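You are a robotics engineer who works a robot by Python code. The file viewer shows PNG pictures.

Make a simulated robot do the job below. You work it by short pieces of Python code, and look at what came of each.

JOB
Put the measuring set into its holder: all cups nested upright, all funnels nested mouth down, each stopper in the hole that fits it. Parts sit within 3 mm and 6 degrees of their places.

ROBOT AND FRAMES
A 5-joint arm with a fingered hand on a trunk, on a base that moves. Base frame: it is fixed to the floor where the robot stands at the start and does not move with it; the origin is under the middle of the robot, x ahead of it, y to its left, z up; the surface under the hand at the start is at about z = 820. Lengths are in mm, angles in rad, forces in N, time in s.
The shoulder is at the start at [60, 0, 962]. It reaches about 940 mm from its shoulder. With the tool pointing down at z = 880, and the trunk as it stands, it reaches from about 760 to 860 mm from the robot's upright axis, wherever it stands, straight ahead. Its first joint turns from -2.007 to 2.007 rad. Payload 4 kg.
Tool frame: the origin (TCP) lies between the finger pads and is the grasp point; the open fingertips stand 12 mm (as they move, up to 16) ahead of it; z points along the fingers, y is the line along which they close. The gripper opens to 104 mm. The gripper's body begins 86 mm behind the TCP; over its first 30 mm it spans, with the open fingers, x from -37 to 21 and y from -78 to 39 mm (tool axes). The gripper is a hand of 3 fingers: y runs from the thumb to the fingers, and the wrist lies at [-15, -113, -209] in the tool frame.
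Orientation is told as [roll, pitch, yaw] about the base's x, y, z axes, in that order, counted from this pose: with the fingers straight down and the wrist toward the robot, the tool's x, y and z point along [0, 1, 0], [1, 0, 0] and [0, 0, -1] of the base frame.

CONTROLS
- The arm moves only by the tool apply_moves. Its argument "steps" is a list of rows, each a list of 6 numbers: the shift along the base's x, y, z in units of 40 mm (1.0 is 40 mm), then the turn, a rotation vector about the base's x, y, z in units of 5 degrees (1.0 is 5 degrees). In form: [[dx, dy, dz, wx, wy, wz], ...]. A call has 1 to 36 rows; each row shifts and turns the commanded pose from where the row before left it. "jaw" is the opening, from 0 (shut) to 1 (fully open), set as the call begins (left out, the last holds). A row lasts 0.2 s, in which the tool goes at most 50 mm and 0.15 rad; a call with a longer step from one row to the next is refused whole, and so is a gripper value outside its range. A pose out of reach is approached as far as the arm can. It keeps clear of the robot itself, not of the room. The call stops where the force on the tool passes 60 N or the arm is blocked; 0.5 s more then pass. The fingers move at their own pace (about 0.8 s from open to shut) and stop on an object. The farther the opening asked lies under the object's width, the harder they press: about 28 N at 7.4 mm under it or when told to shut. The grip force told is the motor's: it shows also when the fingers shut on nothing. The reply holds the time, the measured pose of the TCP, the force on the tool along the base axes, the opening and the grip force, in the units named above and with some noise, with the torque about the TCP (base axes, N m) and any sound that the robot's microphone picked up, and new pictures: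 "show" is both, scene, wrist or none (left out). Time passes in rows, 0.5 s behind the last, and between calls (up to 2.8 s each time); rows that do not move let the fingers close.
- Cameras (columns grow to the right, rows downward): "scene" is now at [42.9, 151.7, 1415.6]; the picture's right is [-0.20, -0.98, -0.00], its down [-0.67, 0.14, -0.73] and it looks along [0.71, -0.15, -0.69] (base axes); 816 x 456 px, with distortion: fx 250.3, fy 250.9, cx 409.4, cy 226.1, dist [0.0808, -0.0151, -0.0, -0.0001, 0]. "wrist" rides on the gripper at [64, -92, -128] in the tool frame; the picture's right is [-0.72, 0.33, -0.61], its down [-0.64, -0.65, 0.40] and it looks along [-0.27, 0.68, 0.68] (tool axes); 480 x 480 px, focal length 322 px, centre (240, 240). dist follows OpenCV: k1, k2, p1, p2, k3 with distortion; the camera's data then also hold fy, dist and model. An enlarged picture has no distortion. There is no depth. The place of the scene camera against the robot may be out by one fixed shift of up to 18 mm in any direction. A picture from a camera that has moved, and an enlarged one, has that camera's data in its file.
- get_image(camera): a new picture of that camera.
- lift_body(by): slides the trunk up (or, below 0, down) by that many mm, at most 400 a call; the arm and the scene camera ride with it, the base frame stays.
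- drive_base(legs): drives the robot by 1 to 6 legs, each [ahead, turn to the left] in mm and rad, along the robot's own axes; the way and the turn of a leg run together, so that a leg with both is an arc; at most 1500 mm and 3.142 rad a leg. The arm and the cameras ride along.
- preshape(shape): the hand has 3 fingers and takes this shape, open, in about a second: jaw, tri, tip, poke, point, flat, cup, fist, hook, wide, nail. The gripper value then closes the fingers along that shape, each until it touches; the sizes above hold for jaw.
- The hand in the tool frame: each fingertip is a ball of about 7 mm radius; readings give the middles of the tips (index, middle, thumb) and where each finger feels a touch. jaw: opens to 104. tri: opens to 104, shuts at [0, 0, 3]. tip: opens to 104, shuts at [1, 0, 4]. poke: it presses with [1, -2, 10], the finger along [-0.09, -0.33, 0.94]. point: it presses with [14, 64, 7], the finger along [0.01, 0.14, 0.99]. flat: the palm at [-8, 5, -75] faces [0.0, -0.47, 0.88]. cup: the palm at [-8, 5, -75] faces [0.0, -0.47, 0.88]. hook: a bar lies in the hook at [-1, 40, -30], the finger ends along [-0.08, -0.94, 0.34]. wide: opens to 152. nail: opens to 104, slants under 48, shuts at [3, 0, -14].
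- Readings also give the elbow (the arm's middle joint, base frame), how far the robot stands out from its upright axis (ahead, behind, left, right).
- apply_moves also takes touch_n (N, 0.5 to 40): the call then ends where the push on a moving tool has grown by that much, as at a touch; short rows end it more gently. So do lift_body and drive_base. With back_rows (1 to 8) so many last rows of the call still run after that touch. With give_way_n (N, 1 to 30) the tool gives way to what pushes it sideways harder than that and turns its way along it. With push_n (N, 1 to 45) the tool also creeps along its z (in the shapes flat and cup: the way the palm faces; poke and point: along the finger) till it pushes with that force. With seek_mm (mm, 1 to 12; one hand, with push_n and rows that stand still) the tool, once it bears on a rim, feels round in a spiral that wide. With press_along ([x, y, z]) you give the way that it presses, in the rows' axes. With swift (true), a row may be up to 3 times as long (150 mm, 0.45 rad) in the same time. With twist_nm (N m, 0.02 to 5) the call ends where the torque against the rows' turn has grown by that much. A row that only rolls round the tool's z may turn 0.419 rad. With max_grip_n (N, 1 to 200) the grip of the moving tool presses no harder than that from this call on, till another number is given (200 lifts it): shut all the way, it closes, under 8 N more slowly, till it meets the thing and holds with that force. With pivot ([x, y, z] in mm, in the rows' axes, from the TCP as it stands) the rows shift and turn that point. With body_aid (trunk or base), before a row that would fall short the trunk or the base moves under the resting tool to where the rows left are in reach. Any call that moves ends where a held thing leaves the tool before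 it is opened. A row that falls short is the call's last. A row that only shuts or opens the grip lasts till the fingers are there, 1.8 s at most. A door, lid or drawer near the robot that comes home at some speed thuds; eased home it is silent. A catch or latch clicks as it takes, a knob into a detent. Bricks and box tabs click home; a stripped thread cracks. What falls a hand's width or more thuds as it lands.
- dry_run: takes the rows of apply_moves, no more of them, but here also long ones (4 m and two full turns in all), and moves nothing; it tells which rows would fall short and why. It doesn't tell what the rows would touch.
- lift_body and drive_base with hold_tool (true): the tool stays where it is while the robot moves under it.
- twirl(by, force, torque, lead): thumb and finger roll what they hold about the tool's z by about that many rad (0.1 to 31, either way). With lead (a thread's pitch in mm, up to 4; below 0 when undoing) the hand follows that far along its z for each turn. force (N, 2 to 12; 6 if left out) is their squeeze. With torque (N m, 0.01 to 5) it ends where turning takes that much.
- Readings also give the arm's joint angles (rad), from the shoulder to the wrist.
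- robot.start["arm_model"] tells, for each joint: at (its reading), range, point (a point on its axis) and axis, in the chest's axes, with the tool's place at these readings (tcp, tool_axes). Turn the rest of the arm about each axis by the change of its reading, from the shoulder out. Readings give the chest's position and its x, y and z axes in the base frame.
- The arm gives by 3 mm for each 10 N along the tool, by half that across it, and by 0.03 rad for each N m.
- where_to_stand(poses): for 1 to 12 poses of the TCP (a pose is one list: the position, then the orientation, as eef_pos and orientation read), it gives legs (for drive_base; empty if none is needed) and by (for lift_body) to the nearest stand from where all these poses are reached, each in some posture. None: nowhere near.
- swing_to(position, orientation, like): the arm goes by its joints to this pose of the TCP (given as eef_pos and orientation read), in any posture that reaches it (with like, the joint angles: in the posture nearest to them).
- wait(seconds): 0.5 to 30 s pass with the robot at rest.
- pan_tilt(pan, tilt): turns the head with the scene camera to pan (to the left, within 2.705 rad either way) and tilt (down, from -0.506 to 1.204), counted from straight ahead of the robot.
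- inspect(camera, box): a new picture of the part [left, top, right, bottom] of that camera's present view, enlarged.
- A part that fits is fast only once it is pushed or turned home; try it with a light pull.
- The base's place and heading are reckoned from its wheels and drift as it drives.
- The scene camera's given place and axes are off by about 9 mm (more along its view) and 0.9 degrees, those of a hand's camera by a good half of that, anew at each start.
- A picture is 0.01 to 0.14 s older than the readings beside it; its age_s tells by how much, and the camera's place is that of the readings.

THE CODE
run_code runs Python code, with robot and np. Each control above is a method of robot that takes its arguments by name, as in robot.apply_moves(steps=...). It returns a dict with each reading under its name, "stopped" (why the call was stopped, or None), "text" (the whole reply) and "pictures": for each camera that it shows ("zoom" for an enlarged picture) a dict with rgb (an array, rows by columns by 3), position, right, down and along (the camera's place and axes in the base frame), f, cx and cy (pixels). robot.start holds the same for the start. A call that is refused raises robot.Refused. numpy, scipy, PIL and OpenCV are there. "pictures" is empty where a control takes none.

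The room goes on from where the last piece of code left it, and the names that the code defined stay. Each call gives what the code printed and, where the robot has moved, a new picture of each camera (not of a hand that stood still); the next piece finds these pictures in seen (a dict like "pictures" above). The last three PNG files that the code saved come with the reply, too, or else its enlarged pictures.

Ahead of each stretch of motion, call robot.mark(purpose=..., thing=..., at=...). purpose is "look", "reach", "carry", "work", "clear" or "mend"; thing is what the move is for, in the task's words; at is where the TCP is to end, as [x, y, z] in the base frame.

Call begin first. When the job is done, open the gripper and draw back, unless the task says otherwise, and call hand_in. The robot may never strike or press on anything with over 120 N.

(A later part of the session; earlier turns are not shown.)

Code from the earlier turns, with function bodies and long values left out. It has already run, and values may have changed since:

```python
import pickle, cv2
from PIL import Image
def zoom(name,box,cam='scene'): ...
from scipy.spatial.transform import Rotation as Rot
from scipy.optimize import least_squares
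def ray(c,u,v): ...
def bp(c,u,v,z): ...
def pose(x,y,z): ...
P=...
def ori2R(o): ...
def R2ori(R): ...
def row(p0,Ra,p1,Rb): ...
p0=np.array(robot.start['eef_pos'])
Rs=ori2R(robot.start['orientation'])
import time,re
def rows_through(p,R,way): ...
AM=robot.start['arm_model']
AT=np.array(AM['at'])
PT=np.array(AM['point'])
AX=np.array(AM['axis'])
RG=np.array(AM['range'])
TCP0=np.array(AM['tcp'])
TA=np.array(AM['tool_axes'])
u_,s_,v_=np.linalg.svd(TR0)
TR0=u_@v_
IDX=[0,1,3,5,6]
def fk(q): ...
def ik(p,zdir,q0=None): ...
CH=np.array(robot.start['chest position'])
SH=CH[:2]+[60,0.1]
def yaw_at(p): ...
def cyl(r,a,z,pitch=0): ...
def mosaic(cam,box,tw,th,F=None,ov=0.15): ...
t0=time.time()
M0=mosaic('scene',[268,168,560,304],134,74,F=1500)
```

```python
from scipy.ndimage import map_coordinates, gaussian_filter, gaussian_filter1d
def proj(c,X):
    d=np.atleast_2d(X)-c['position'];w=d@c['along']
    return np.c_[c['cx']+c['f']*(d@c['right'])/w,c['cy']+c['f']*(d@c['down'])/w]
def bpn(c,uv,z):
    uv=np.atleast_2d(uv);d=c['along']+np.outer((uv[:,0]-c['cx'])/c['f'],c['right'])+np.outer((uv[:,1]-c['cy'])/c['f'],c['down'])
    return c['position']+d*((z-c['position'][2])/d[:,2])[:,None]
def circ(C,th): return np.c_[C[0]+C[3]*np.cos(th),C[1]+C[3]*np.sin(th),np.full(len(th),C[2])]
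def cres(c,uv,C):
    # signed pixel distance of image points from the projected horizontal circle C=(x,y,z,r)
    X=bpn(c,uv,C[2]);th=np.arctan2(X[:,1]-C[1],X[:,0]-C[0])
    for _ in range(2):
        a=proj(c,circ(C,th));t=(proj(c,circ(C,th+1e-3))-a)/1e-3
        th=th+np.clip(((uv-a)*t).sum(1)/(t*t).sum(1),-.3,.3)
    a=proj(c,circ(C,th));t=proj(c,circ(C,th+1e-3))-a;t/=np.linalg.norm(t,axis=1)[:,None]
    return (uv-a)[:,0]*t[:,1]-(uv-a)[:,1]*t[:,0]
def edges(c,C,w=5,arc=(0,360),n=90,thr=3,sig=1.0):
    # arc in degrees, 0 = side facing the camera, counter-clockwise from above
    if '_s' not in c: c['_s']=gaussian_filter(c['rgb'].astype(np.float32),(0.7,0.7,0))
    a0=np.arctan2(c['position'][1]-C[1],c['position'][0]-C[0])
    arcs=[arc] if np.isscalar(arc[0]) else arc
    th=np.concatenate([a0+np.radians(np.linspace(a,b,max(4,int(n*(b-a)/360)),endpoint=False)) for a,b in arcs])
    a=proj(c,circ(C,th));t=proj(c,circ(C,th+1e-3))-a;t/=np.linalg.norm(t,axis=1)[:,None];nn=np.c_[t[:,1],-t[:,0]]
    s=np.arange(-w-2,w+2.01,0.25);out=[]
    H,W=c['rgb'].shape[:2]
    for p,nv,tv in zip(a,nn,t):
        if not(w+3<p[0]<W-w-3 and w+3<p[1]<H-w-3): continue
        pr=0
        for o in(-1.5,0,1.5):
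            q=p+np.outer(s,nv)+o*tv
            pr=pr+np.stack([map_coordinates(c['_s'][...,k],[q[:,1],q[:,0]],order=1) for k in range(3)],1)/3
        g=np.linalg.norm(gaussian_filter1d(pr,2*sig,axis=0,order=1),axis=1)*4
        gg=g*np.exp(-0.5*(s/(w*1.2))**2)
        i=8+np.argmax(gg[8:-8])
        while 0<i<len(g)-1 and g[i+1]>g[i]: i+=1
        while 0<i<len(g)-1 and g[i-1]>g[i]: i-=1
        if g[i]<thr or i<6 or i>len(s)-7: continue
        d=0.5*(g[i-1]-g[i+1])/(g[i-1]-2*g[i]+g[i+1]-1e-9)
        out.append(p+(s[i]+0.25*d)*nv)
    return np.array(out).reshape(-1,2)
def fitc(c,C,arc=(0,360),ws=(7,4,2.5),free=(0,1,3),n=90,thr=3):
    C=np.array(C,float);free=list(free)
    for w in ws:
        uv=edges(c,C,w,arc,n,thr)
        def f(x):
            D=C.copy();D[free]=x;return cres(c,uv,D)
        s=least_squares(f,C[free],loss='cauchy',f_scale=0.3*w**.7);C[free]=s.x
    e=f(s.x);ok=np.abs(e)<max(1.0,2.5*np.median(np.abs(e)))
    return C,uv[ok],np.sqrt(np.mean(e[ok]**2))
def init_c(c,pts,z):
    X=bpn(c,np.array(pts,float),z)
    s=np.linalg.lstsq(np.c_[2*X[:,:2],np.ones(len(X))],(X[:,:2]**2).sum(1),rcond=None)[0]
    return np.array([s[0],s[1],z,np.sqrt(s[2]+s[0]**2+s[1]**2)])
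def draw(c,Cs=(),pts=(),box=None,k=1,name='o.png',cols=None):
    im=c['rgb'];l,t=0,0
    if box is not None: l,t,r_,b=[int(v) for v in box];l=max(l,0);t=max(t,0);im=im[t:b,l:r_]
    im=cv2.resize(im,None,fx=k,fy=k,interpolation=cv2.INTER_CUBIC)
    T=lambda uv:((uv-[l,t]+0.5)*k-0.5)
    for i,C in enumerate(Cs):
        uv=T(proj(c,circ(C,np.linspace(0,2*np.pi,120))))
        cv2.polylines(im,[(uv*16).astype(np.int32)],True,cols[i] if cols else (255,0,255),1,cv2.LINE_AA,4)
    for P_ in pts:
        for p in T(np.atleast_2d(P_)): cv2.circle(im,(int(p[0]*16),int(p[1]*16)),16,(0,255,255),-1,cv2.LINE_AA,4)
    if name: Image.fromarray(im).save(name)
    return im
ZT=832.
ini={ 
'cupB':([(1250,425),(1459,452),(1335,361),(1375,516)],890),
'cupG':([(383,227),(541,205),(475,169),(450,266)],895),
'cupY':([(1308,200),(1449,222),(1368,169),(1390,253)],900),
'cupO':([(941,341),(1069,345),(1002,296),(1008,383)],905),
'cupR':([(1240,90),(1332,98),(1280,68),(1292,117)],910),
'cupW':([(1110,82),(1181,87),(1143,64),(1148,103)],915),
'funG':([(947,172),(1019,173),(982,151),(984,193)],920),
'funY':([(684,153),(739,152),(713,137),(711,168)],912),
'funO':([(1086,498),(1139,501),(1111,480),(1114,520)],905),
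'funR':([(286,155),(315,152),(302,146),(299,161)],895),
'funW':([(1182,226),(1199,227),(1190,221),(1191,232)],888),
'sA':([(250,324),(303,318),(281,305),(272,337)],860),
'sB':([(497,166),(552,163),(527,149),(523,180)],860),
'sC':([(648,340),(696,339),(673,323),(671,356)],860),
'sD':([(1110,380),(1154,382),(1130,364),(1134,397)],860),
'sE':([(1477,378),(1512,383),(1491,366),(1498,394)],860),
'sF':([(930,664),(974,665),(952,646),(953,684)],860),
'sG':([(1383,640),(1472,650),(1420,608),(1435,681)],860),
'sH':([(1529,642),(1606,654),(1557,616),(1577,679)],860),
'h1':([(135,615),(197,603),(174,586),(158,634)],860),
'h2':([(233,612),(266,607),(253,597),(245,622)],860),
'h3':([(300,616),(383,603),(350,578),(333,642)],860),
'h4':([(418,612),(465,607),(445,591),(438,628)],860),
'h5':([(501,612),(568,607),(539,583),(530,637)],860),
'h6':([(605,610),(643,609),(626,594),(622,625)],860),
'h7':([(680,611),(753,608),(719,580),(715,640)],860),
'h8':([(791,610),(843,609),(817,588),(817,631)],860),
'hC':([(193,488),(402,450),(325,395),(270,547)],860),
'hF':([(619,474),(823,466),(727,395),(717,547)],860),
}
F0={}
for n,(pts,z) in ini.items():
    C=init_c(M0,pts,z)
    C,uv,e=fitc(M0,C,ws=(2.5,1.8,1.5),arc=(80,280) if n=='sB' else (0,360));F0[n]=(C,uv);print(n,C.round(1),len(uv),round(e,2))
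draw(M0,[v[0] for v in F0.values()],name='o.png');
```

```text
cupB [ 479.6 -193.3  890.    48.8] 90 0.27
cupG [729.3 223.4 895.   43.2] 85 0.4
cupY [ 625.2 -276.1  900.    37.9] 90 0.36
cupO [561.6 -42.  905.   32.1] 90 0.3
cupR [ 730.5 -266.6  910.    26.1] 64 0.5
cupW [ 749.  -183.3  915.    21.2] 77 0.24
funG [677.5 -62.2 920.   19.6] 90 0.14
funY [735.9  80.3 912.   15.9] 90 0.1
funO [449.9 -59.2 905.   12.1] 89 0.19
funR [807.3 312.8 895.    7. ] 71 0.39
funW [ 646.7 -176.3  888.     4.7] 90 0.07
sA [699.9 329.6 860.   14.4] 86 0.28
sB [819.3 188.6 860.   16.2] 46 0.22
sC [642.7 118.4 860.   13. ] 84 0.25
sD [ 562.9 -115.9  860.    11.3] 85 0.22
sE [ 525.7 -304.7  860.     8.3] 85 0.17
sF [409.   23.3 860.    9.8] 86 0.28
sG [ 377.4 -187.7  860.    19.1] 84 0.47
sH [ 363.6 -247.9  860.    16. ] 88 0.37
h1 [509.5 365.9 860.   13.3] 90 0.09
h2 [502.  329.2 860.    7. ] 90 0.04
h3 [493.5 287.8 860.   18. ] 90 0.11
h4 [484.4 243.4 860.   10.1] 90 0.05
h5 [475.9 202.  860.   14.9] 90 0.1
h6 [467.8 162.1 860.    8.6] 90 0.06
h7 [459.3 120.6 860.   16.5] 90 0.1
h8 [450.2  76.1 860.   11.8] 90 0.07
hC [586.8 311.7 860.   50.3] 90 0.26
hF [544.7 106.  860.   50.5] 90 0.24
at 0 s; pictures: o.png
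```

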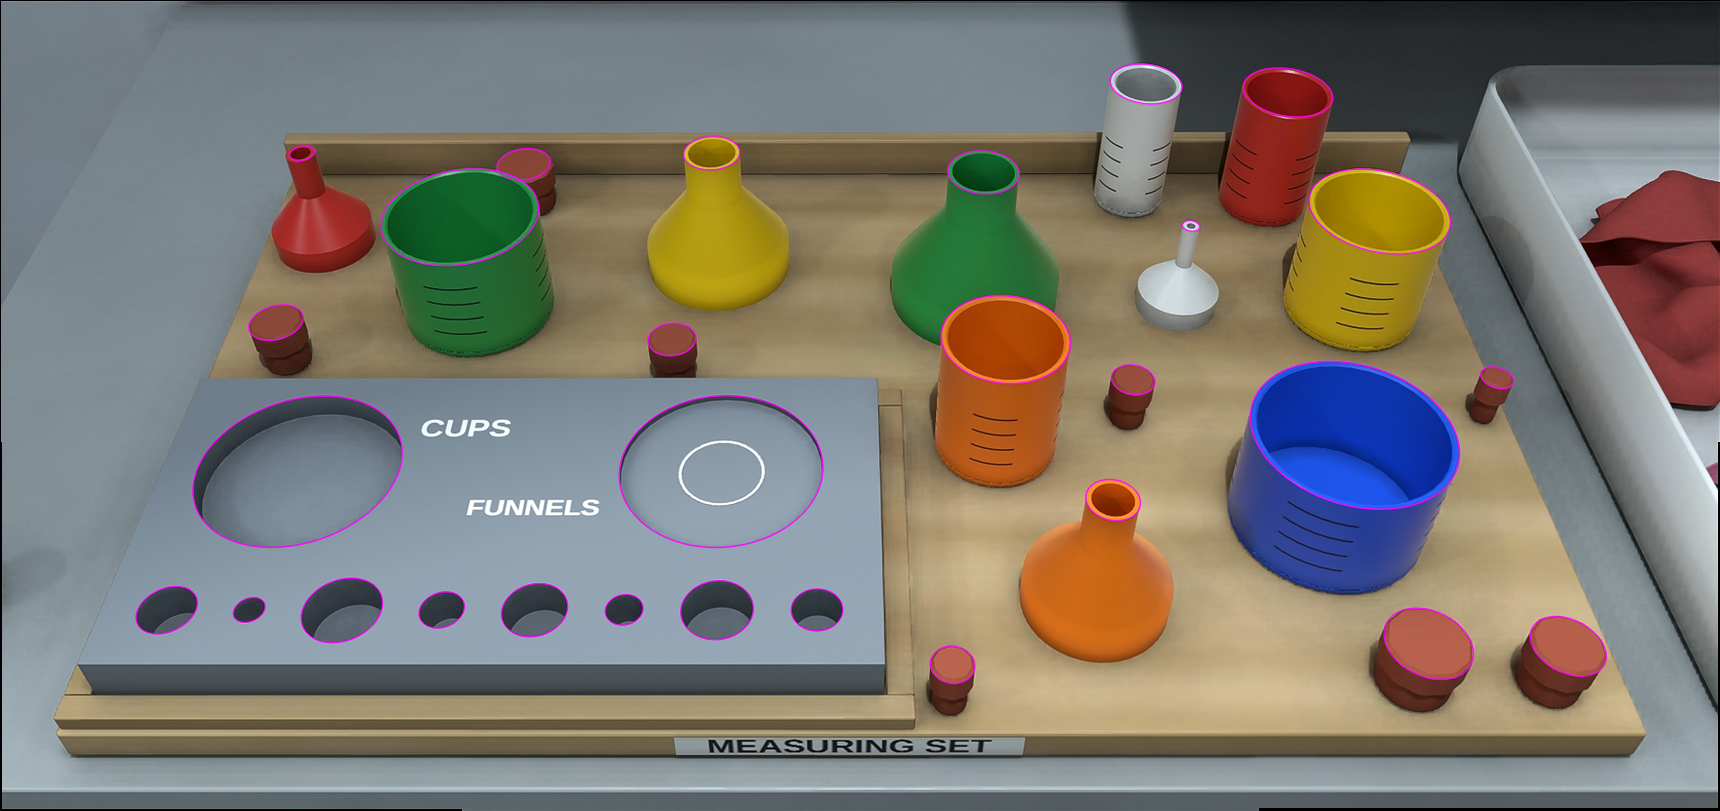

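```python
ims=[]
for n in ['sE','sF','sD','sC','sA','sH','sB','sG']:
    u,v=proj(M0,F0[n][0][:3])[0]
    ims.append(draw(M0,box=[u-62,v-45,u+58,v+75],k=3,name=None))
Image.fromarray(np.vstack([np.hstack(ims[:4]),np.hstack(ims[4:])])).save('o.png')
base={'cupB':[(1228,500),(1260,565),(1345,593),(1410,565)],'cupG':[(404,320),(430,347),(480,355),(548,320)],'cupY':[(1284,300),(1310,336),(1365,350),(1418,322)],'cupO':[(935,445),(960,477),(1000,487),(1048,462)],
'cupR':[(1220,195),(1240,217),(1275,225),(1298,218)],'cupW':[(1095,196),(1110,212),(1130,217),(1160,204)],
'funG':[(892,293),(905,322),(935,343),(1058,295)],'funY':[(651,265),(675,297),(720,308),(783,275)],'funO':[(1024,612),(1055,650),(1100,662),(1163,622)],'funR':[(277,250),(295,267),(320,271),(371,245)],'funW':[(1139,305),(1155,323),(1180,329),(1214,308)]}
for n,pts in base.items():
    C=init_c(M0,pts,ZT)
    C,uv,e=fitc(M0,C,ws=(3,2,1.5),arc={'funG':[(-85,-30),(70,88)],'cupR':(-80,40)}.get(n,(-75,75)),n=200,thr=1.5);F0[n+'b']=(C,uv)
    T=F0[n][0];cp=M0['position'];k=np.linalg.norm(C[:2]-cp[:2])/np.linalg.norm(T[:2]-cp[:2]);T2=cp+(T[:3]-cp)*k
    print(n,C.round(1),len(uv),round(e,2),'top',T2.round(1),round(T[3]*k,1),'h',round(T2[2]-ZT,1))
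draw(M0,[v[0] for k,v in F0.items() if k.endswith('b')],name='o2.png');
```

```text
cupB [ 474.3 -189.1  832.    47.4] 83 0.32 top [ 474.3 -189.1  896.4] 48.2 h 64.4
cupG [721.6 222.3 832.   41.7] 83 0.27 top [721.6 222.6 900.8] 42.7 h 68.8
cupY [ 621.2 -273.2  832.    36.9] 83 0.14 top [ 621.2 -273.2  903.5] 37.6 h 71.5
cupO [557.3 -40.8 832.   30.9] 81 0.28 top [557.4 -40.5 909.1] 31.9 h 77.1
cupR [ 725.6 -264.2  832.    26.6] 66 0.29 top [ 725.9 -263.8  913.4] 25.9 h 81.4
cupW [ 746.8 -182.3  832.    20.1] 83 0.12 top [ 746.8 -182.3  916.5] 21.1 h 84.5
funG [674.7 -61.5 832.   48.1] 37 0.22 top [674.8 -61.3 922.1] 19.5 h 90.1
funY [732.9  80.3 832.   41.8] 83 0.05 top [732.9  80.6 914.2] 15.8 h 82.2
funO [449.1 -58.9 832.   35.4] 83 0.05 top [449.1 -58.9 905.9] 12.1 h 73.9
funR [802.1 312.7 832.   29.1] 83 0.05 top [802.3 311.7 898.4] 7.0 h 66.4
funW [ 643.7 -174.7  832.    23.1] 83 0.13 top [ 643.7 -174.6  890.6] 4.7 h 58.6
at 0 s; pictures: o.png, o2.png
```

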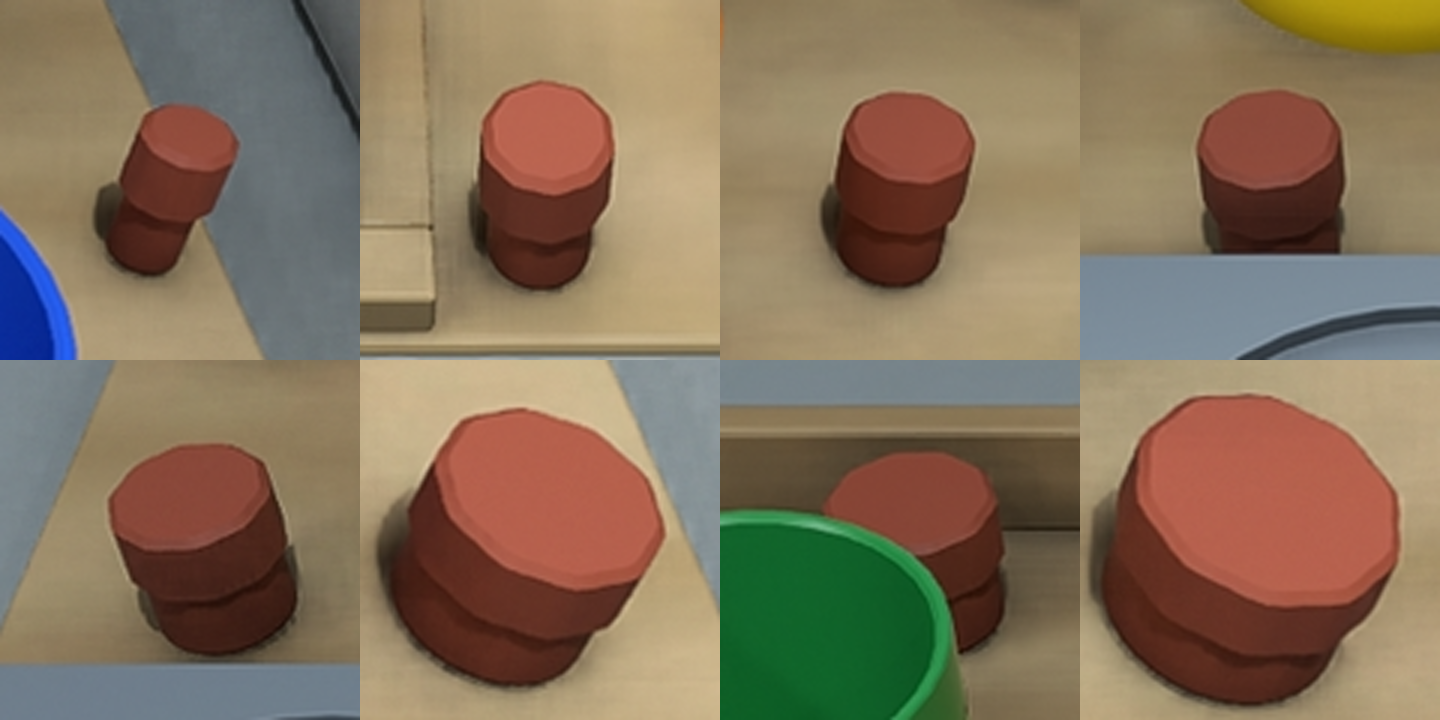

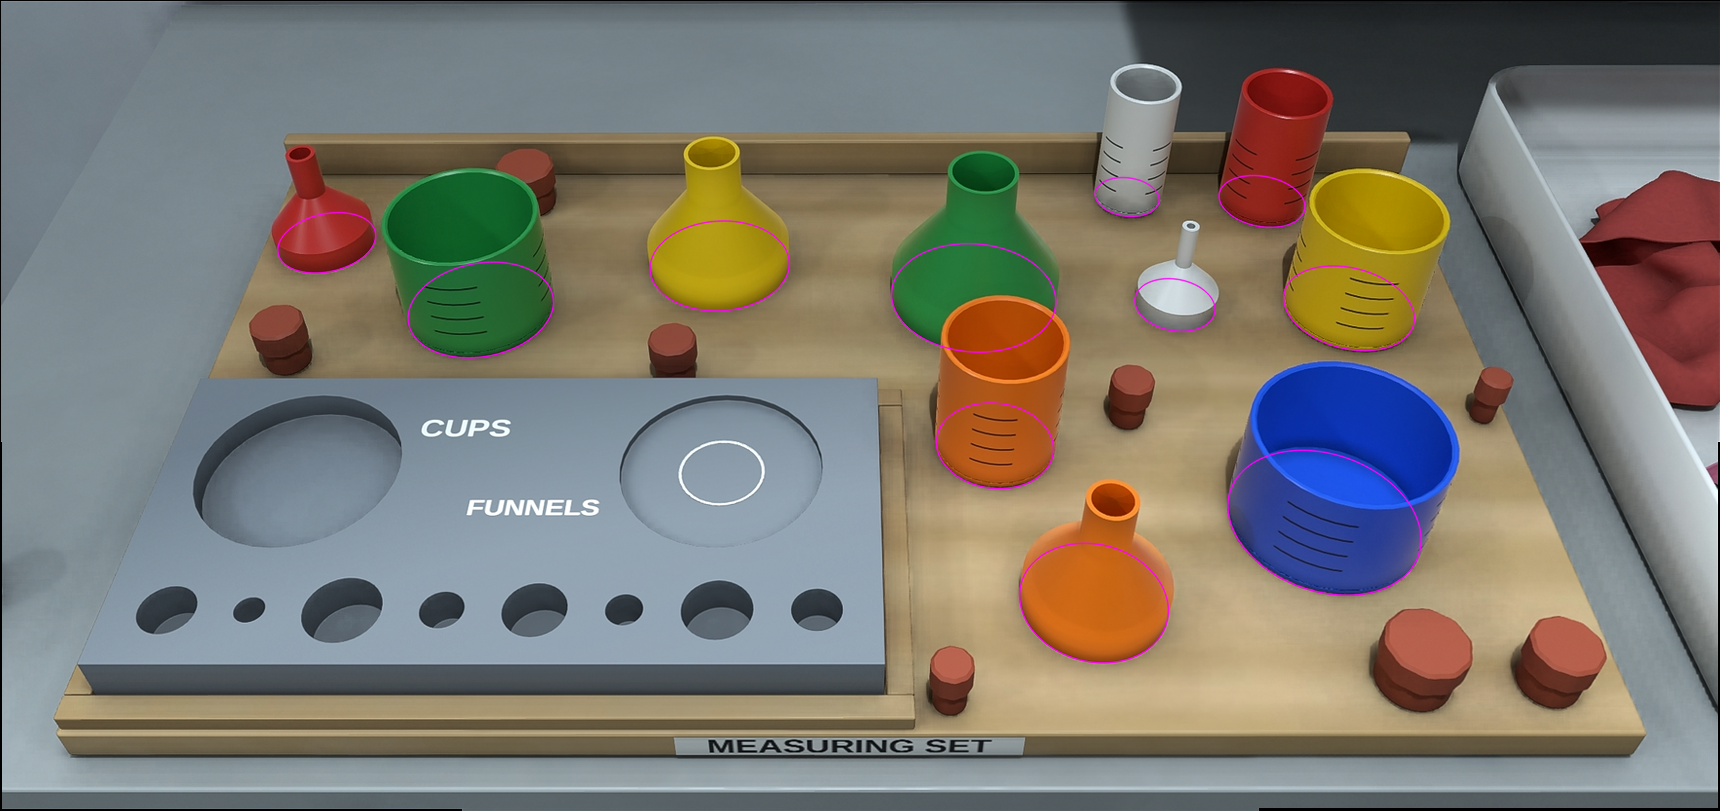

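```python
W0=mosaic('wrist',[140,170,340,440],160,160,F=966)
print(W0['rgb'].shape,[(z['f'],z['rgb'].shape) for z in W0['tiles']])
st=robot.start
Rt=ori2R(st['orientation']);pt=np.array(st['eef_pos'])
print('cam in tool',Rt.T@(W0['position']-pt),[ (Rt.T@W0[k]).round(4) for k in('right','down','along')])
tips=np.array(st['fingertips'])@Rt.T+pt
im=W0['rgb'].copy()
for t in tips:
    u,v=proj(W0,t)[0];d=np.linalg.norm(t-W0['position']);cv2.circle(im,(int(u),int(v)),int(W0['f']*7/d),(255,0,255),1,cv2.LINE_AA)
Image.fromarray(im).save('o.png')
zoom('floor',[120,240,256,316])
zoom('shelf2',[455,45,591,121])
```

```text
(810, 600, 3) [(965.7, (480, 480, 3)), (965.7, (480, 480, 3)), (965.7, (480, 480, 3)), (965.7, (480, 480, 3))]
cam in tool [  63.25627753  -90.2801591  -126.87374128] [array([-0.7197,  0.3275, -0.6121]), array([-0.6405, -0.6533,  0.4036]), array([-0.2678,  0.6827,  0.68  ])]
floor 1536.2 1689.7 -79.5 (453, 816, 3)
shelf2 1534.6 -259.2 1067.6 (453, 816, 3)
at 0 s; pictures: o.png, floor.png, shelf2.png
```

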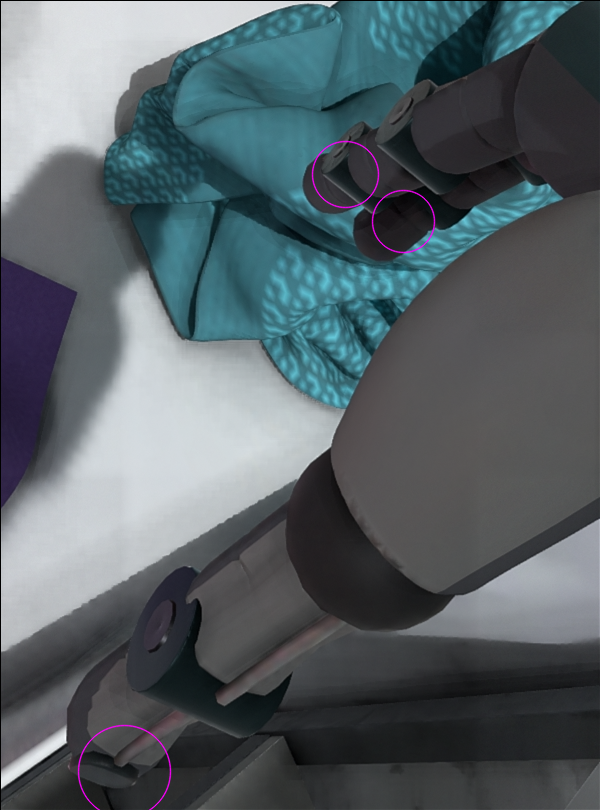

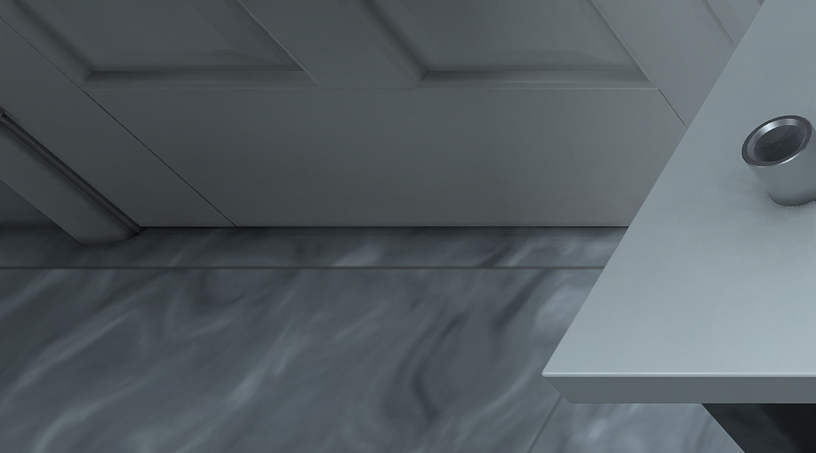

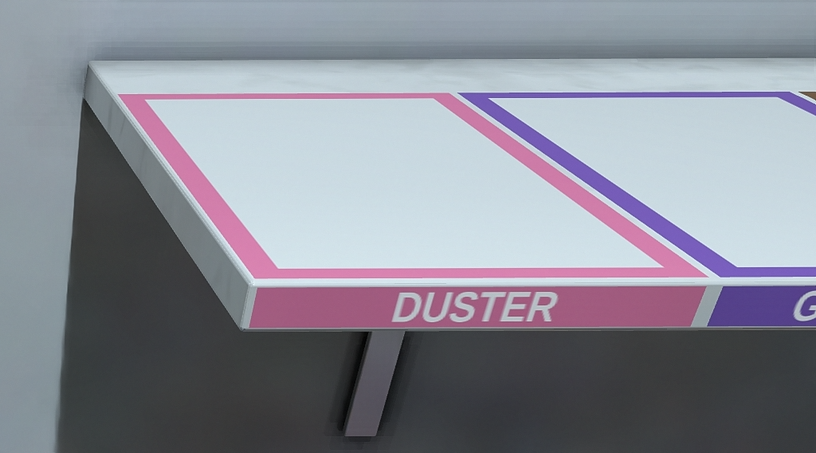

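```python
class G: pass
g=G(); g.p=np.array(st['eef_pos'],float); g.pitch=0.0
g.R=ori2R(st['orientation']); g.log=[]
def Rof(p,pitch=0.0): return ori2R([0,pitch,yaw_at(p)])
def tocyl(p): d=np.array(p[:2])-SH; return np.array([np.hypot(*d),np.arctan2(d[1],d[0]),p[2]])
def fromcyl(c): return np.array([SH[0]+c[0]*np.cos(c[1]),SH[1]+c[0]*np.sin(c[1]),c[2]])
def plan(way,vmax=42,acc=14,vend=None,blend=30):
    # way: list of (x,y,z[,pitch[,blend]]); straight in cylinder coordinates, corners rounded
    pts=[np.r_[tocyl(g.p),g.pitch]];bl=[0]
    for w in way:
        pts.append(np.r_[tocyl(w[:3]),w[3] if len(w)>3 and w[3] is not None else pts[-1][3]]);bl.append(w[4] if len(w)>4 else blend)
    def dist(a,b): return np.sqrt((a[0]-b[0])**2+((a[0]+b[0])/2*(a[1]-b[1]))**2+(a[2]-b[2])**2+(330*(a[3]-b[3]))**2)
    D=[pts[0]]
    for i in range(1,len(pts)-1):
        a,b,c=pts[i-1],pts[i],pts[i+1];la,lc=max(dist(a,b),1e-6),max(dist(b,c),1e-6)
        ba=min(bl[i],la*(0.5 if i>1 else 0.9));bc=min(bl[i],lc*(0.5 if i<len(pts)-2 else 0.9))
        s=b+(a-b)*ba/la;e=b+(c-b)*bc/lc
        D+=list(np.linspace(D[-1],s,20)[1:])
        D+=[(1-t)**2*s+2*t*(1-t)*b+t*t*e for t in np.linspace(0,1,16)[1:]]
    D+=list(np.linspace(D[-1],pts[-1],20)[1:]);D=np.array(D)
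    L=np.r_[0,np.cumsum([dist(D[i],D[i+1]) for i in range(len(D)-1)])]+np.arange(len(D))*1e-9
    tot=L[-1];ve=vend or acc*0.5
    for n in range(1,200):
        k=np.arange(n);v=np.minimum(np.minimum(acc*(k+0.7),ve+acc*0.8*(n-1-k)),vmax)
        if v.sum()>=tot:break
    s=np.cumsum(v)*tot/v.sum()
    C=np.stack([np.interp(s,L,D[:,j]) for j in range(4)],1)
    return [(fromcyl(c),c[3]) for c in C]
def torows(seq):
    p,R=g.p,g.R;out=[]
    for q,pi in seq:
        Q=Rof(q,pi);out.append([float(x) for x in row(p,R,q,Q)]);p,R=q,Q
    return out
def brief(r):
    ks=['t','eef_pos','orientation','contact_force','opening','finger_force','fingertips']
    print('stopped:',r['stopped'],{k:r.get(k) for k in ks},{k:v for k,v in r.items() if 'touch' in k or 'sound' in k or 'mean' in k or 'short' in k or 'heard' in k})
def go(way,jaw=None,pre=0,post=0,vmax=42,acc=14,vend=None,blend=30,check=True,verbose=True,**kw):
    seq=plan(way,vmax,acc,vend,blend) if way else []
    rows=[[0.]*6]*pre+torows(seq)+[[0.]*6]*post
    if check and seq:
        d=robot.dry_run(steps=rows)
        if d.get('would fall short'): raise RuntimeError(d['text'])
    if jaw is not None: kw['jaw']=jaw
    r=robot.apply_moves(steps=rows,**kw)
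    if seq: g.p,g.pitch=seq[-1]; g.R=Rof(g.p,g.pitch)
    g.last=r;g.log.append({k:v for k,v in r.items() if k!='pictures'})
    if verbose: brief(r);print('  rows',len(rows),'cmd',g.p.round(1),R2ori(g.R).round(3),'err',(np.array(r['eef_pos'])-g.p).round(1))
    return r
tgt=fromcyl([455,-0.47,1025])
robot.mark(purpose='reach',thing='blue cup',at=tgt.round().tolist())
r=go([tgt]);print(r['text'])
```

```text
stopped: None {'t': 3.0, 'eef_pos': [463.5, -207.7, 1024.1], 'orientation': [-0.001, -0.004, -0.504], 'contact_force': [-0.6, -0.2, -0.3], 'opening': 103.6, 'finger_force': 0.0, 'fingertips': [[6.6, 57.0, 3.0], [-11.2, 59.6, 3.8], [-0.6, -59.8, 1.6]]} {}
  rows 13 cmd [ 464.9 -206.6 1025. ] [ 0.     0.    -0.503] err [-1.4 -1.1 -0.9]
t: 3.0
eef_pos: [463.5, -207.7, 1024.1]
orientation: [-0.001, -0.004, -0.504]
contact_force: [-0.6, -0.2, -0.3]
ft_torque: [-0.01, -0.03, 0.03]
opening: 103.6
finger_force: 0.0
shape: jaw
fingertips: [[6.6, 57.0, 3.0], [-11.2, 59.6, 3.8], [-0.6, -59.8, 1.6]]
joint angles: [0.508, -0.138, 0.0, 2.009, 0.0, 0.62, -0.003]
elbow: [53.4, 4.5, 1301.5]
joints allow a turn about the tool's z of: [0.0, 0.0]
trunk travel left (down, up): [-475.0, 515.0]
robot x, y, heading: [0.3, -1.4, -0.0]
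stands out: [530.0, 286.0, 326.0, 326.0]
chest position: [-0.8, -0.4, 961.5]
chest axes: [[1.0, 0.0, 0.0], [0.0, 1.0, -0.0001], [0.0, 0.0001, 1.0]]
head pan, tilt: [-0.202, 0.757]
at 3 s; pictures: scene, wrist
```

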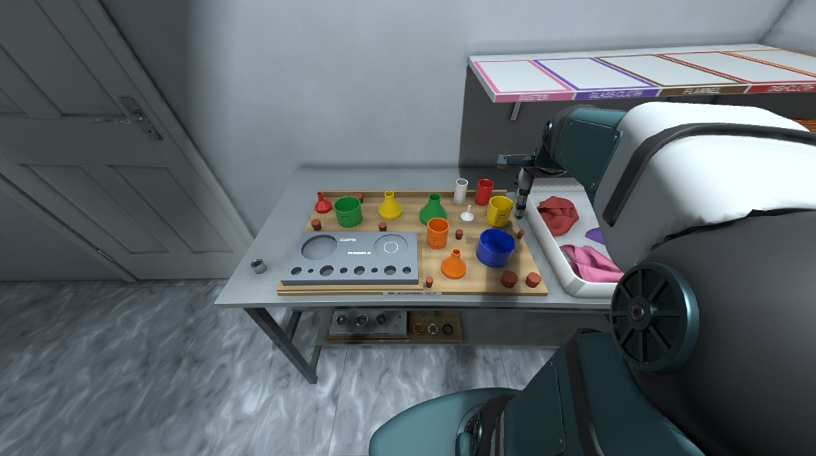

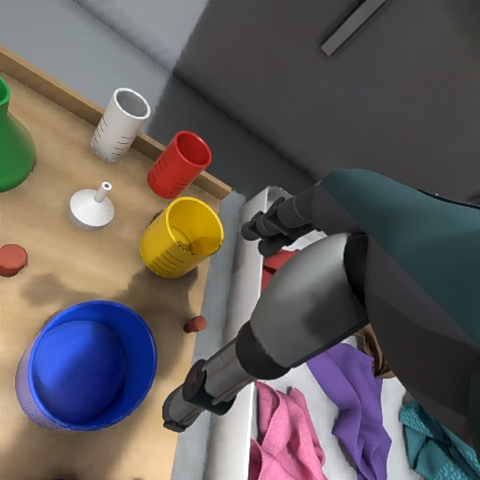

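```python
W1=mosaic('wrist',[0,70,250,450],140,140,F=1100)
print(W1['rgb'].shape,[z['position'].round(2) for z in W1['tiles']], seen['wrist']['position'],seen['scene']['position'])
def campose(c,r):
    Rt=ori2R(r['orientation']);pt=np.array(r['eef_pos'])
    print('cam in tool',(Rt.T@(c['position']-pt)).round(2),[ (Rt.T@c[k]).round(4) for k in('right','down','along')])
campose(W1,g.last)
r2=robot.get_image(camera='wrist');print(r2['text'],r2['pictures']['wrist']['position'])
OBJ={}
cp=M0['position']
for n in base:
    B=F0[n+'b'][0];T=F0[n][0];k=np.linalg.norm(B[:2]-cp[:2])/np.linalg.norm(T[:2]-cp[:2]);T2=cp+(T[:3]-cp)*k
    OBJ[n]=np.r_[T2,T[3]*k];OBJ[n+'b']=B.copy()
for n in F0:
    if n not in OBJ:
        T=F0[n][0];k=(cp[2]-865)/(cp[2]-860) if n[0]=='s' else 1;OBJ[n]=np.r_[cp+(T[:3]-cp)*k,T[3]*k]
draw(W1,[OBJ[n] for n in ['cupB','cupY','cupR','cupW','funW','funWb','sD','sE','funGb','cupBb']],name='o.png');
```

```text
(1298, 854, 3) [array([ 415.5, -106.6, 1152.1]), array([ 415.5, -106.6, 1152.1]), array([ 415.5, -106.6, 1152.1]), array([ 415.5, -106.6, 1152.1]), array([ 415.5, -106.6, 1152.1]), array([ 415.5, -106.6, 1152.1]), array([ 415.5, -106.6, 1152.1]), array([ 415.5, -106.6, 1152.1])] [ 415.5 -106.6 1152.1] [  42.8  151.9 1415.6]
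cam in tool [  65.22  -90.34 -128.43] [array([-0.7189,  0.3249, -0.6145]), array([-0.6406, -0.653 ,  0.4041]), array([-0.2699,  0.6842,  0.6775])]
taken [ 415.5 -106.6 1152.1]
at 3 s; pictures: o.png
```

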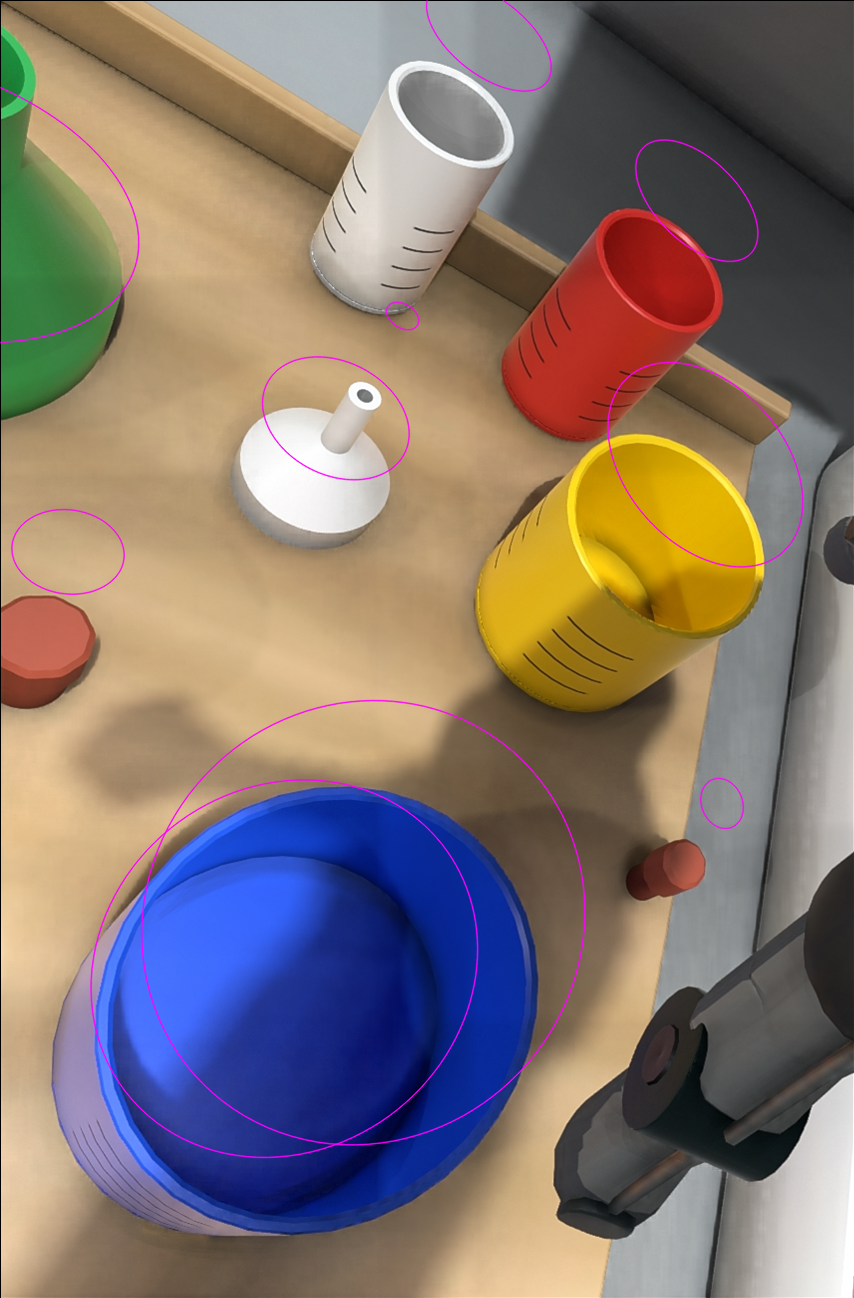

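```python
ini1={'cupB':([(97,1050),(538,985),(340,787),(280,1235)],896),'cupY':([(568,500),(764,565),(640,434),(695,638)],903),'cupR':([(596,245),(722,293),(635,209),(682,333)],913),'cupW':([(388,90),(514,138),(428,61),(478,171)],916),
'funW':([(348,393),(381,398),(362,382),(368,410)],890),'sE':([(663,864),(705,866),(684,840),(686,891)],865),
'funWb':([(232,475),(255,522),(320,548),(360,533)],832),'cupYb':([(477,600),(505,672),(580,711),(630,693)],832),'cupRb':([(502,370),(520,412),(575,440),(600,436)],832),'cupWb':([(311,255),(330,292),(380,313),(405,310)],832)}
F1={}
for n,(pts,z) in ini1.items():
    C=init_c(W1,pts,z)
    C,uv,e=fitc(W1,C,ws=(3,2,1.5),arc=(-65,65) if n.endswith('b') else (0,360),n=150 if n.endswith('b') else 90,thr=1.5);F1[n]=(C,uv);print(n,C.round(1),len(uv),round(e,2),(C-OBJ[n]).round(1))
draw(W1,[v[0] for v in F1.values()],name='o.png');
```

```text
cupB [ 455.6 -181.4  896.    44.5] 89 0.27 [-18.7   7.7  -0.4  -3.7]
cupY [ 589.7 -258.5  903.    34.7] 84 0.36 [-31.5  14.7  -0.5  -2.9]
cupR [ 684.3 -248.7  913.    24.5] 87 0.31 [-41.5  15.1  -0.4  -1.4]
cupW [ 704.3 -173.9  916.    19.4] 90 0.31 [-42.6   8.3  -0.5  -1.7]
funW [ 612.  -168.   890.     4.4] 90 0.08 [-31.7   6.6  -0.6  -0.3]
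sE [ 500.4 -286.2  865.     7.6] 85 0.28 [-20.9  14.3   0.   -0.6]
funWb [ 614.3 -169.   832.    21.7] 54 0.12 [-29.4   5.7   0.   -1.4]
cupYb [ 592.1 -261.   832.    34.9] 54 0.27 [-29.1  12.2   0.   -2.1]
cupRb [ 690.3 -252.2  832.    24.5] 53 0.18 [-35.3  12.    0.   -2. ]
cupWb [ 709.7 -175.4  832.    18.9] 51 0.24 [-37.1   6.9   0.   -1.2]
at 3 s; pictures: o.png
```

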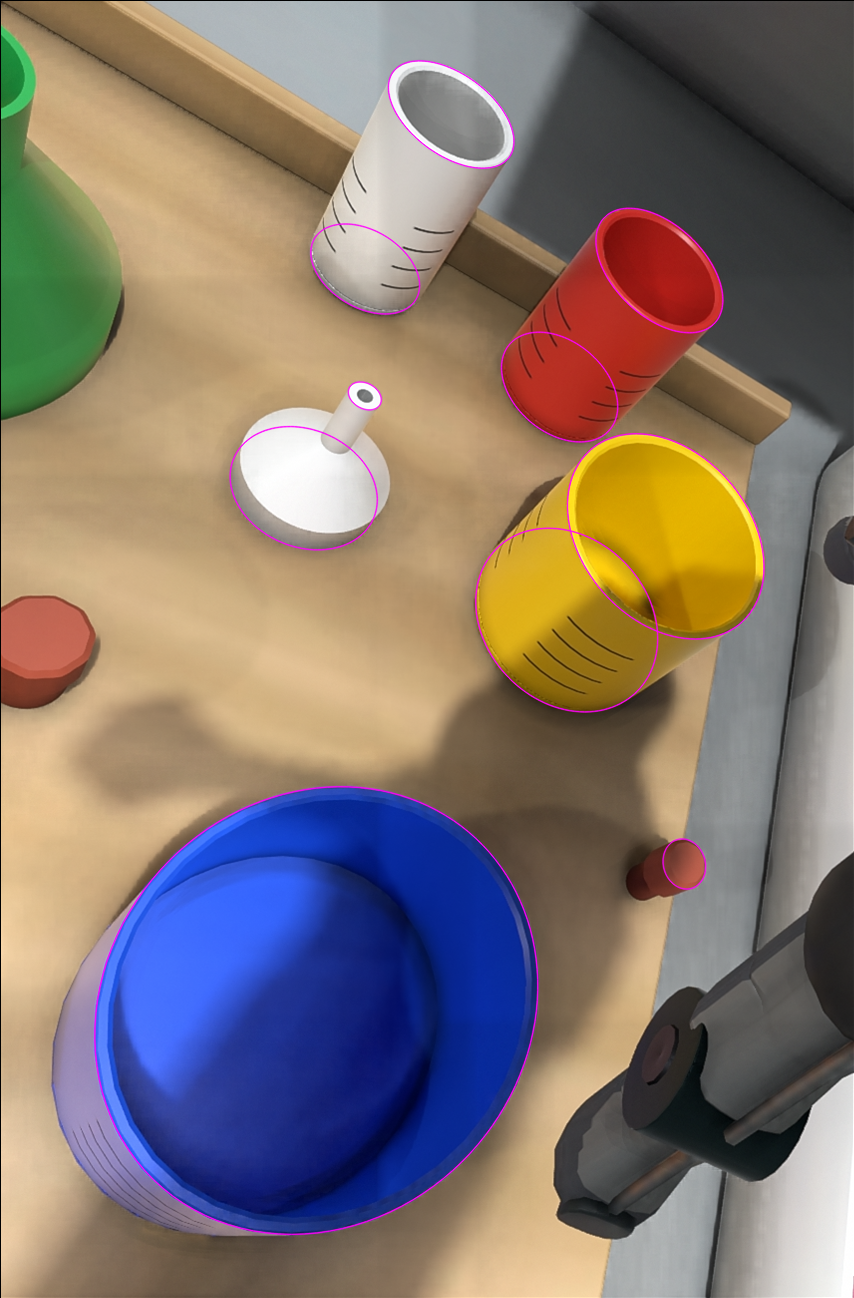

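```python
from scipy.sparse import lil_matrix
PAR={};PRI={};CIR={};OBS=[];VIEW={}
def setp(n,v,sd=None):
    PAR[n]=float(v)
    if sd is not None: PRI[n]=(float(v),sd)
for i in range(3):
    setp(f'sp{i}',0,12);setp(f'sr{i}',0,0.012);setp(f'wp{i}',0,3.5);setp(f'wr{i}',0,0.007)
setp('zt',832,50);setp('zh',860,50);setp('zs',865,50)
def addview(name,c,kind):
    VIEW[name]=(c,kind)
    if kind=='w':
        for i in range(3): setp(f'{name}p{i}',0,0.3);setp(f'{name}r{i}',0,0.0006)
def vpars(name):
    k=VIEW[name][1];L=[f'{k}{a}{i}' for a in 'pr' for i in range(3)]
    return L+([f'{name}{a}{i}' for a in 'pr' for i in range(3)] if k=='w' else [])
def corr(c,kind=None,P=None,name=None):
    P=P or PAR;kind=kind or ('w' if c.get('cam','wrist')=='wrist' else 's')
    dp=np.array([P[f'{kind}p{i}'] for i in range(3)]);dr=np.array([P[f'{kind}r{i}'] for i in range(3)])
    if name and kind=='w': dp=dp+[P[f'{name}p{i}'] for i in range(3)];dr=dr+[P[f'{name}r{i}'] for i in range(3)]
    A=np.c_[c['right'],c['down'],c['along']];u,_,v=np.linalg.svd(A);A=u@v
    B=A@Rot.from_rotvec(dr).as_matrix();d=dict(c);d.update(position=c['position']+A@dp,right=B[:,0],down=B[:,1],along=B[:,2]);return d
def cview(name,P=None): return corr(VIEW[name][0],VIEW[name][1],P,name)
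def cget(n,P=None): P=P or PAR;return np.array([P[k] for k in CIR[n]])
def addcirc(n,C,xy=None,z=None,r=None):
    xy=xy or n;names=[xy+'.x',xy+'.y',z or n+'.z',r or n+'.r']
    for k,v in zip(names,C):
        if k not in PAR: setp(k,v,100)
    CIR[n]=names
def addobs(view,n,uv,sd=0.6,m=24):
    uv=np.array(uv)
    if len(uv)>m: uv=uv[np.linspace(0,len(uv)-1,m).astype(int)]
    OBS[:]=[o for o in OBS if not(o[0]==view and o[1]==n)];OBS.append((view,n,uv,sd))
EXTRA=[]  # (param names, function(P)->residual array)
def bundle(verbose=True,iters=8,fix=()):
    names=[k for k in PAR if k not in fix];ix={k:i for i,k in enumerate(names)}
    def step(k): return 1e-6 if re.search(r'r[012]$',k) else 1e-3
    for it in range(iters):
        H=np.zeros((len(names),)*2);b=np.zeros(len(names));tot=0
        vc={}
        for v in set(o[0] for o in OBS):
            vc[v]=[cview(v),{}]
            for k in vpars(v):
                if k in ix: Q=dict(PAR);Q[k]+=step(k);vc[v][1][k]=cview(v,Q)
        def acc(e,J,ks,rob=True):
            w=1/(1+(e/2)**2) if (rob and it>=2) else np.ones(len(e))
            ii=[ix[k] for k in ks];J=np.array(J).T.reshape(len(e),-1)
            H[np.ix_(ii,ii)]+=J.T@(J*w[:,None]);b[ii]+=J.T@(w*e)
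        rep=[]
        for v,n,uv,sd in OBS:
            c,dc=vc[v];C=cget(n);e=cres(c,uv,C)/sd;J=[];ks=[]
            for k,c2 in dc.items(): J.append((cres(c2,uv,C)/sd-e)/step(k));ks.append(k)
            for j,k in enumerate(CIR[n]):
                if k in ix: D=C.copy();D[j]+=1e-3;J.append((cres(c,uv,D)/sd-e)/1e-3);ks.append(k)
            acc(e,J,ks);rep.append((v,n,np.sqrt(np.mean(e**2))*sd))
        for ks,f in EXTRA:
            e=np.atleast_1d(f(PAR));J=[];kk=[k for k in ks if k in ix]
            for k in kk: Q=dict(PAR);Q[k]+=step(k);J.append((np.atleast_1d(f(Q))-e)/step(k))
            acc(e,J,kk,False)
        for k,(m,sd) in PRI.items():
            if k in ix: H[ix[k],ix[k]]+=1/sd**2;b[ix[k]]+=(PAR[k]-m)/sd**2
        dx=-np.linalg.solve(H,b)
        for k,d in zip(names,dx): PAR[k]+=d
        if it>2 and np.abs(dx).max()<0.01: break
    sdv=np.sqrt(np.diag(np.linalg.inv(H)));g.sd=dict(zip(names,sdv));g.rep=rep
    if verbose:
        for k in('sp','sr','wp','wr'): print(k,[round(PAR[f'{k}{i}'],4 if k[1]=='r' else 2) for i in range(3)],[round(g.sd.get(f'{k}{i}',0),4 if k[1]=='r' else 2) for i in range(3)])
        print({k:(round(PAR[k],1),round(g.sd.get(k,0),1)) for k in('zt','zh','zs')},'worst',[(v,n,round(e,2)) for v,n,e in sorted(rep,key=lambda x:-x[2])[:8]],'median',np.median([x[2] for x in rep]).round(2))
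for n,C in OBJ.items():
    if n.endswith('b'): addcirc(n,C,xy=n[:-1],z='zt')
    elif n[0]=='h': addcirc(n,C,z='zh')
    elif n[0]=='s': addcirc(n,C,z='zs')
    else: addcirc(n,C)
addview('M0',M0,'s');addview('W1',W1,'w')
for n,(C,uv) in F0.items(): addobs('M0',n,uv,sd=1.2 if (n[:3]=='cup' or n[0]=='s' or n=='funR') else 0.5)
for n,(C,uv) in F1.items(): addobs('W1',n,uv,sd=1.2 if (n[:3]=='cup' or n[0]=='s') else 0.5)
bundle()
for n in CIR: print(n,cget(n).round(1),[round(g.sd[k],1) for k in CIR[n]])
```

```text
sp [np.float64(1.51), np.float64(16.9), np.float64(5.62)] [np.float64(5.32), np.float64(4.11), np.float64(10.1)]
sr [np.float64(-0.0079), np.float64(-0.0001), np.float64(0.0044)] [np.float64(0.0014), np.float64(0.0043), np.float64(0.0041)]
wp [np.float64(1.15), np.float64(-1.72), np.float64(-0.71)] [np.float64(3.32), np.float64(3.33), np.float64(3.4)]
wr [np.float64(-0.0011), np.float64(-0.004), np.float64(0.0013)] [np.float64(0.0039), np.float64(0.0028), np.float64(0.0041)]
{'zt': (np.float64(814.7), np.float64(8.2)), 'zh': (np.float64(839.7), np.float64(30.3)), 'zs': (np.float64(844.3), np.float64(7.6))} worst [('M0', 'funR', np.float64(1.4)), ('M0', 'cupR', np.float64(1.36)), ('M0', 'cupYb', np.float64(0.72)), ('W1', 'cupR', np.float64(0.49)), ('W1', 'cupYb', np.float64(0.48)), ('M0', 'cupWb', np.float64(0.47)), ('M0', 'cupRb', np.float64(0.45)), ('M0', 'sG', np.float64(0.45))] median 0.21
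cupB [ 459.3 -185.8  878.8   47.7] [np.float64(3.7), np.float64(4.0), np.float64(7.0), np.float64(1.0)]
cupBb [ 459.3 -185.8  814.7   47.3] [np.float64(3.7), np.float64(4.0), np.float64(8.2), np.float64(1.0)]
cupG [706.8 222.8 883.2  42.3] [np.float64(7.8), np.float64(7.5), np.float64(6.9), np.float64(0.9)]
cupGb [706.8 222.8 814.7  41.6] [np.float64(7.8), np.float64(7.5), np.float64(8.2), np.float64(1.0)]
cupY [ 602.9 -268.2  886.4   37.1] [np.float64(5.8), np.float64(5.3), np.float64(6.8), np.float64(0.8)]
cupYb [ 602.9 -268.2  814.7   36.5] [np.float64(5.8), np.float64(5.3), np.float64(8.2), np.float64(0.8)]
cupO [542.3 -38.3 891.7  31.5] [np.float64(4.7), np.float64(3.6), np.float64(6.8), np.float64(0.7)]
cupOb [542.3 -38.3 814.7  30.8] [np.float64(4.7), np.float64(3.6), np.float64(8.2), np.float64(0.8)]
cupR [ 706.2 -258.8  895.4   26.2] [np.float64(7.6), np.float64(5.4), np.float64(6.7), np.float64(0.6)]
cupRb [ 706.2 -258.8  814.7   25.6] [np.float64(7.6), np.float64(5.4), np.float64(8.2), np.float64(0.6)]
cupW [ 727.2 -178.1  899.2   20.9] [np.float64(8.0), np.float64(4.4), np.float64(6.6), np.float64(0.5)]
cupWb [ 727.2 -178.1  814.7   19.7] [np.float64(8.0), np.float64(4.4), np.float64(8.2), np.float64(0.5)]
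funG [658.2 -59.1 904.3  19.3] [np.float64(6.7), np.float64(3.7), np.float64(6.5), np.float64(0.4)]
funGb [658.2 -59.1 814.7  47.9] [np.float64(6.7), np.float64(3.7), np.float64(8.2), np.float64(1.0)]
funY [716.6  81.6 896.5  15.6] [np.float64(7.8), np.float64(5.2), np.float64(6.7), np.float64(0.3)]
funYb [716.6  81.6 814.7  41.6] [np.float64(7.8), np.float64(5.2), np.float64(8.2), np.float64(0.9)]
funO [435.1 -56.4 888.7  12. ] [np.float64(3.5), np.float64(3.4), np.float64(6.8), np.float64(0.3)]
funOb [435.1 -56.4 814.7  35.4] [np.float64(3.5), np.float64(3.4), np.float64(8.2), np.float64(0.8)]
funR [786.9 312.2 880.4   7. ] [np.float64(9.4), np.float64(9.3), np.float64(7.0), np.float64(0.3)]
funRb [786.9 312.2 814.7  29.1] [np.float64(9.4), np.float64(9.3), np.float64(8.2), np.float64(0.7)]
funW [ 626.7 -171.3  872.9    4.7] [np.float64(6.1), np.float64(4.1), np.float64(7.1), np.float64(0.1)]
funWb [ 626.7 -171.3  814.7   23. ] [np.float64(6.1), np.float64(4.1), np.float64(8.2), np.float64(0.5)]
sA [684.  329.1 844.3  14.3] [np.float64(7.6), np.float64(9.5), np.float64(7.6), np.float64(0.3)]
sB [799.9 188.7 844.3  16.1] [np.float64(9.6), np.float64(7.1), np.float64(7.6), np.float64(0.5)]
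sC [626.  119.6 844.3  12.8] [np.float64(6.2), np.float64(5.6), np.float64(7.6), np.float64(0.3)]
sD [ 545.5 -112.2  844.3   11.2] [np.float64(4.8), np.float64(3.5), np.float64(7.6), np.float64(0.3)]
sE [ 507.6 -298.5  844.3    8.2] [np.float64(4.4), np.float64(5.7), np.float64(7.6), np.float64(0.2)]
sF [394.7  25.7 844.3   9.7] [np.float64(3.4), np.float64(4.1), np.float64(7.6), np.float64(0.2)]
sG [ 362.3 -183.3  844.3   18.9] [np.float64(3.5), np.float64(4.0), np.float64(7.6), np.float64(0.4)]
sH [ 348.2 -242.8  844.3   15.8] [np.float64(3.6), np.float64(4.8), np.float64(7.6), np.float64(0.4)]
h1 [500.1 368.  839.7  13.3] [np.float64(25.2), np.float64(14.3), np.float64(30.3), np.float64(0.7)]
h2 [492.4 331.2 839.7   7. ] [np.float64(24.8), np.float64(12.5), np.float64(30.3), np.float64(0.4)]
h3 [483.7 289.6 839.7  18.1] [np.float64(24.3), np.float64(10.5), np.float64(30.3), np.float64(1.0)]
h4 [474.3 245.  839.7  10.1] [np.float64(23.8), np.float64(8.6), np.float64(30.3), np.float64(0.6)]
h5 [465.6 203.6 839.7  14.9] [np.float64(23.3), np.float64(7.1), np.float64(30.3), np.float64(0.8)]
h6 [457.2 163.6 839.7   8.6] [np.float64(22.9), np.float64(6.2), np.float64(30.3), np.float64(0.5)]
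h7 [448.4 122.1 839.7  16.5] [np.float64(22.4), np.float64(5.9), np.float64(30.3), np.float64(0.9)]
h8 [439.1  77.5 839.7  11.7] [np.float64(21.9), np.float64(6.6), np.float64(30.3), np.float64(0.7)]
hC [576.7 313.2 839.7  50.3] [np.float64(29.2), np.float64(11.7), np.float64(30.3), np.float64(2.8)]
hF [533.4 107.2 839.7  50.4] [np.float64(26.9), np.float64(6.1), np.float64(30.3), np.float64(2.8)]
at 3 s; pictures: none, as the robot has not moved
```

```python
tgt=np.array([460,-184.5,912.])
robot.mark(purpose='reach',thing='blue cup',at=tgt.round().tolist())
r=go([tgt],vmax=35,post=1)
W2=mosaic('wrist',[20,0,370,440],140,140,F=900)
campose(W2,r)
draw(corr(W2),[cget(n) for n in ['cupB','cupY','cupR','cupW','funW','funWb','sD','sE','funGb','cupBb','cupYb']],name='o.png');
S2=mosaic('scene',[440,195,574,290],134,74,F=1500)
draw(corr(S2),[cget('cupB')],pts=[proj(corr(S2),np.array(r['fingertips'])@ori2R(r['orientation']).T+r['eef_pos'])],name='o2.png');
```

```text
stopped: None {'t': 4.6, 'eef_pos': [459.7, -185.7, 912.7], 'orientation': [0.003, -0.002, -0.47], 'contact_force': [-0.3, 0.4, 0.0], 'opening': 103.6, 'finger_force': 0.1, 'fingertips': [[6.6, 57.0, 3.0], [-11.2, 59.6, 3.8], [-0.6, -59.8, 1.6]]} {}
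  rows 7 cmd [ 460.  -184.5  912. ] [ 0.     0.    -0.465] err [-0.3 -1.2  0.7]
cam in tool [  64.29  -90.99 -125.79] [array([-0.7171,  0.3265, -0.6158]), array([-0.6422, -0.6528,  0.4018]), array([-0.2708,  0.6835,  0.6778])]
at 5 s; pictures: scene, wrist, o.png, o2.png
```

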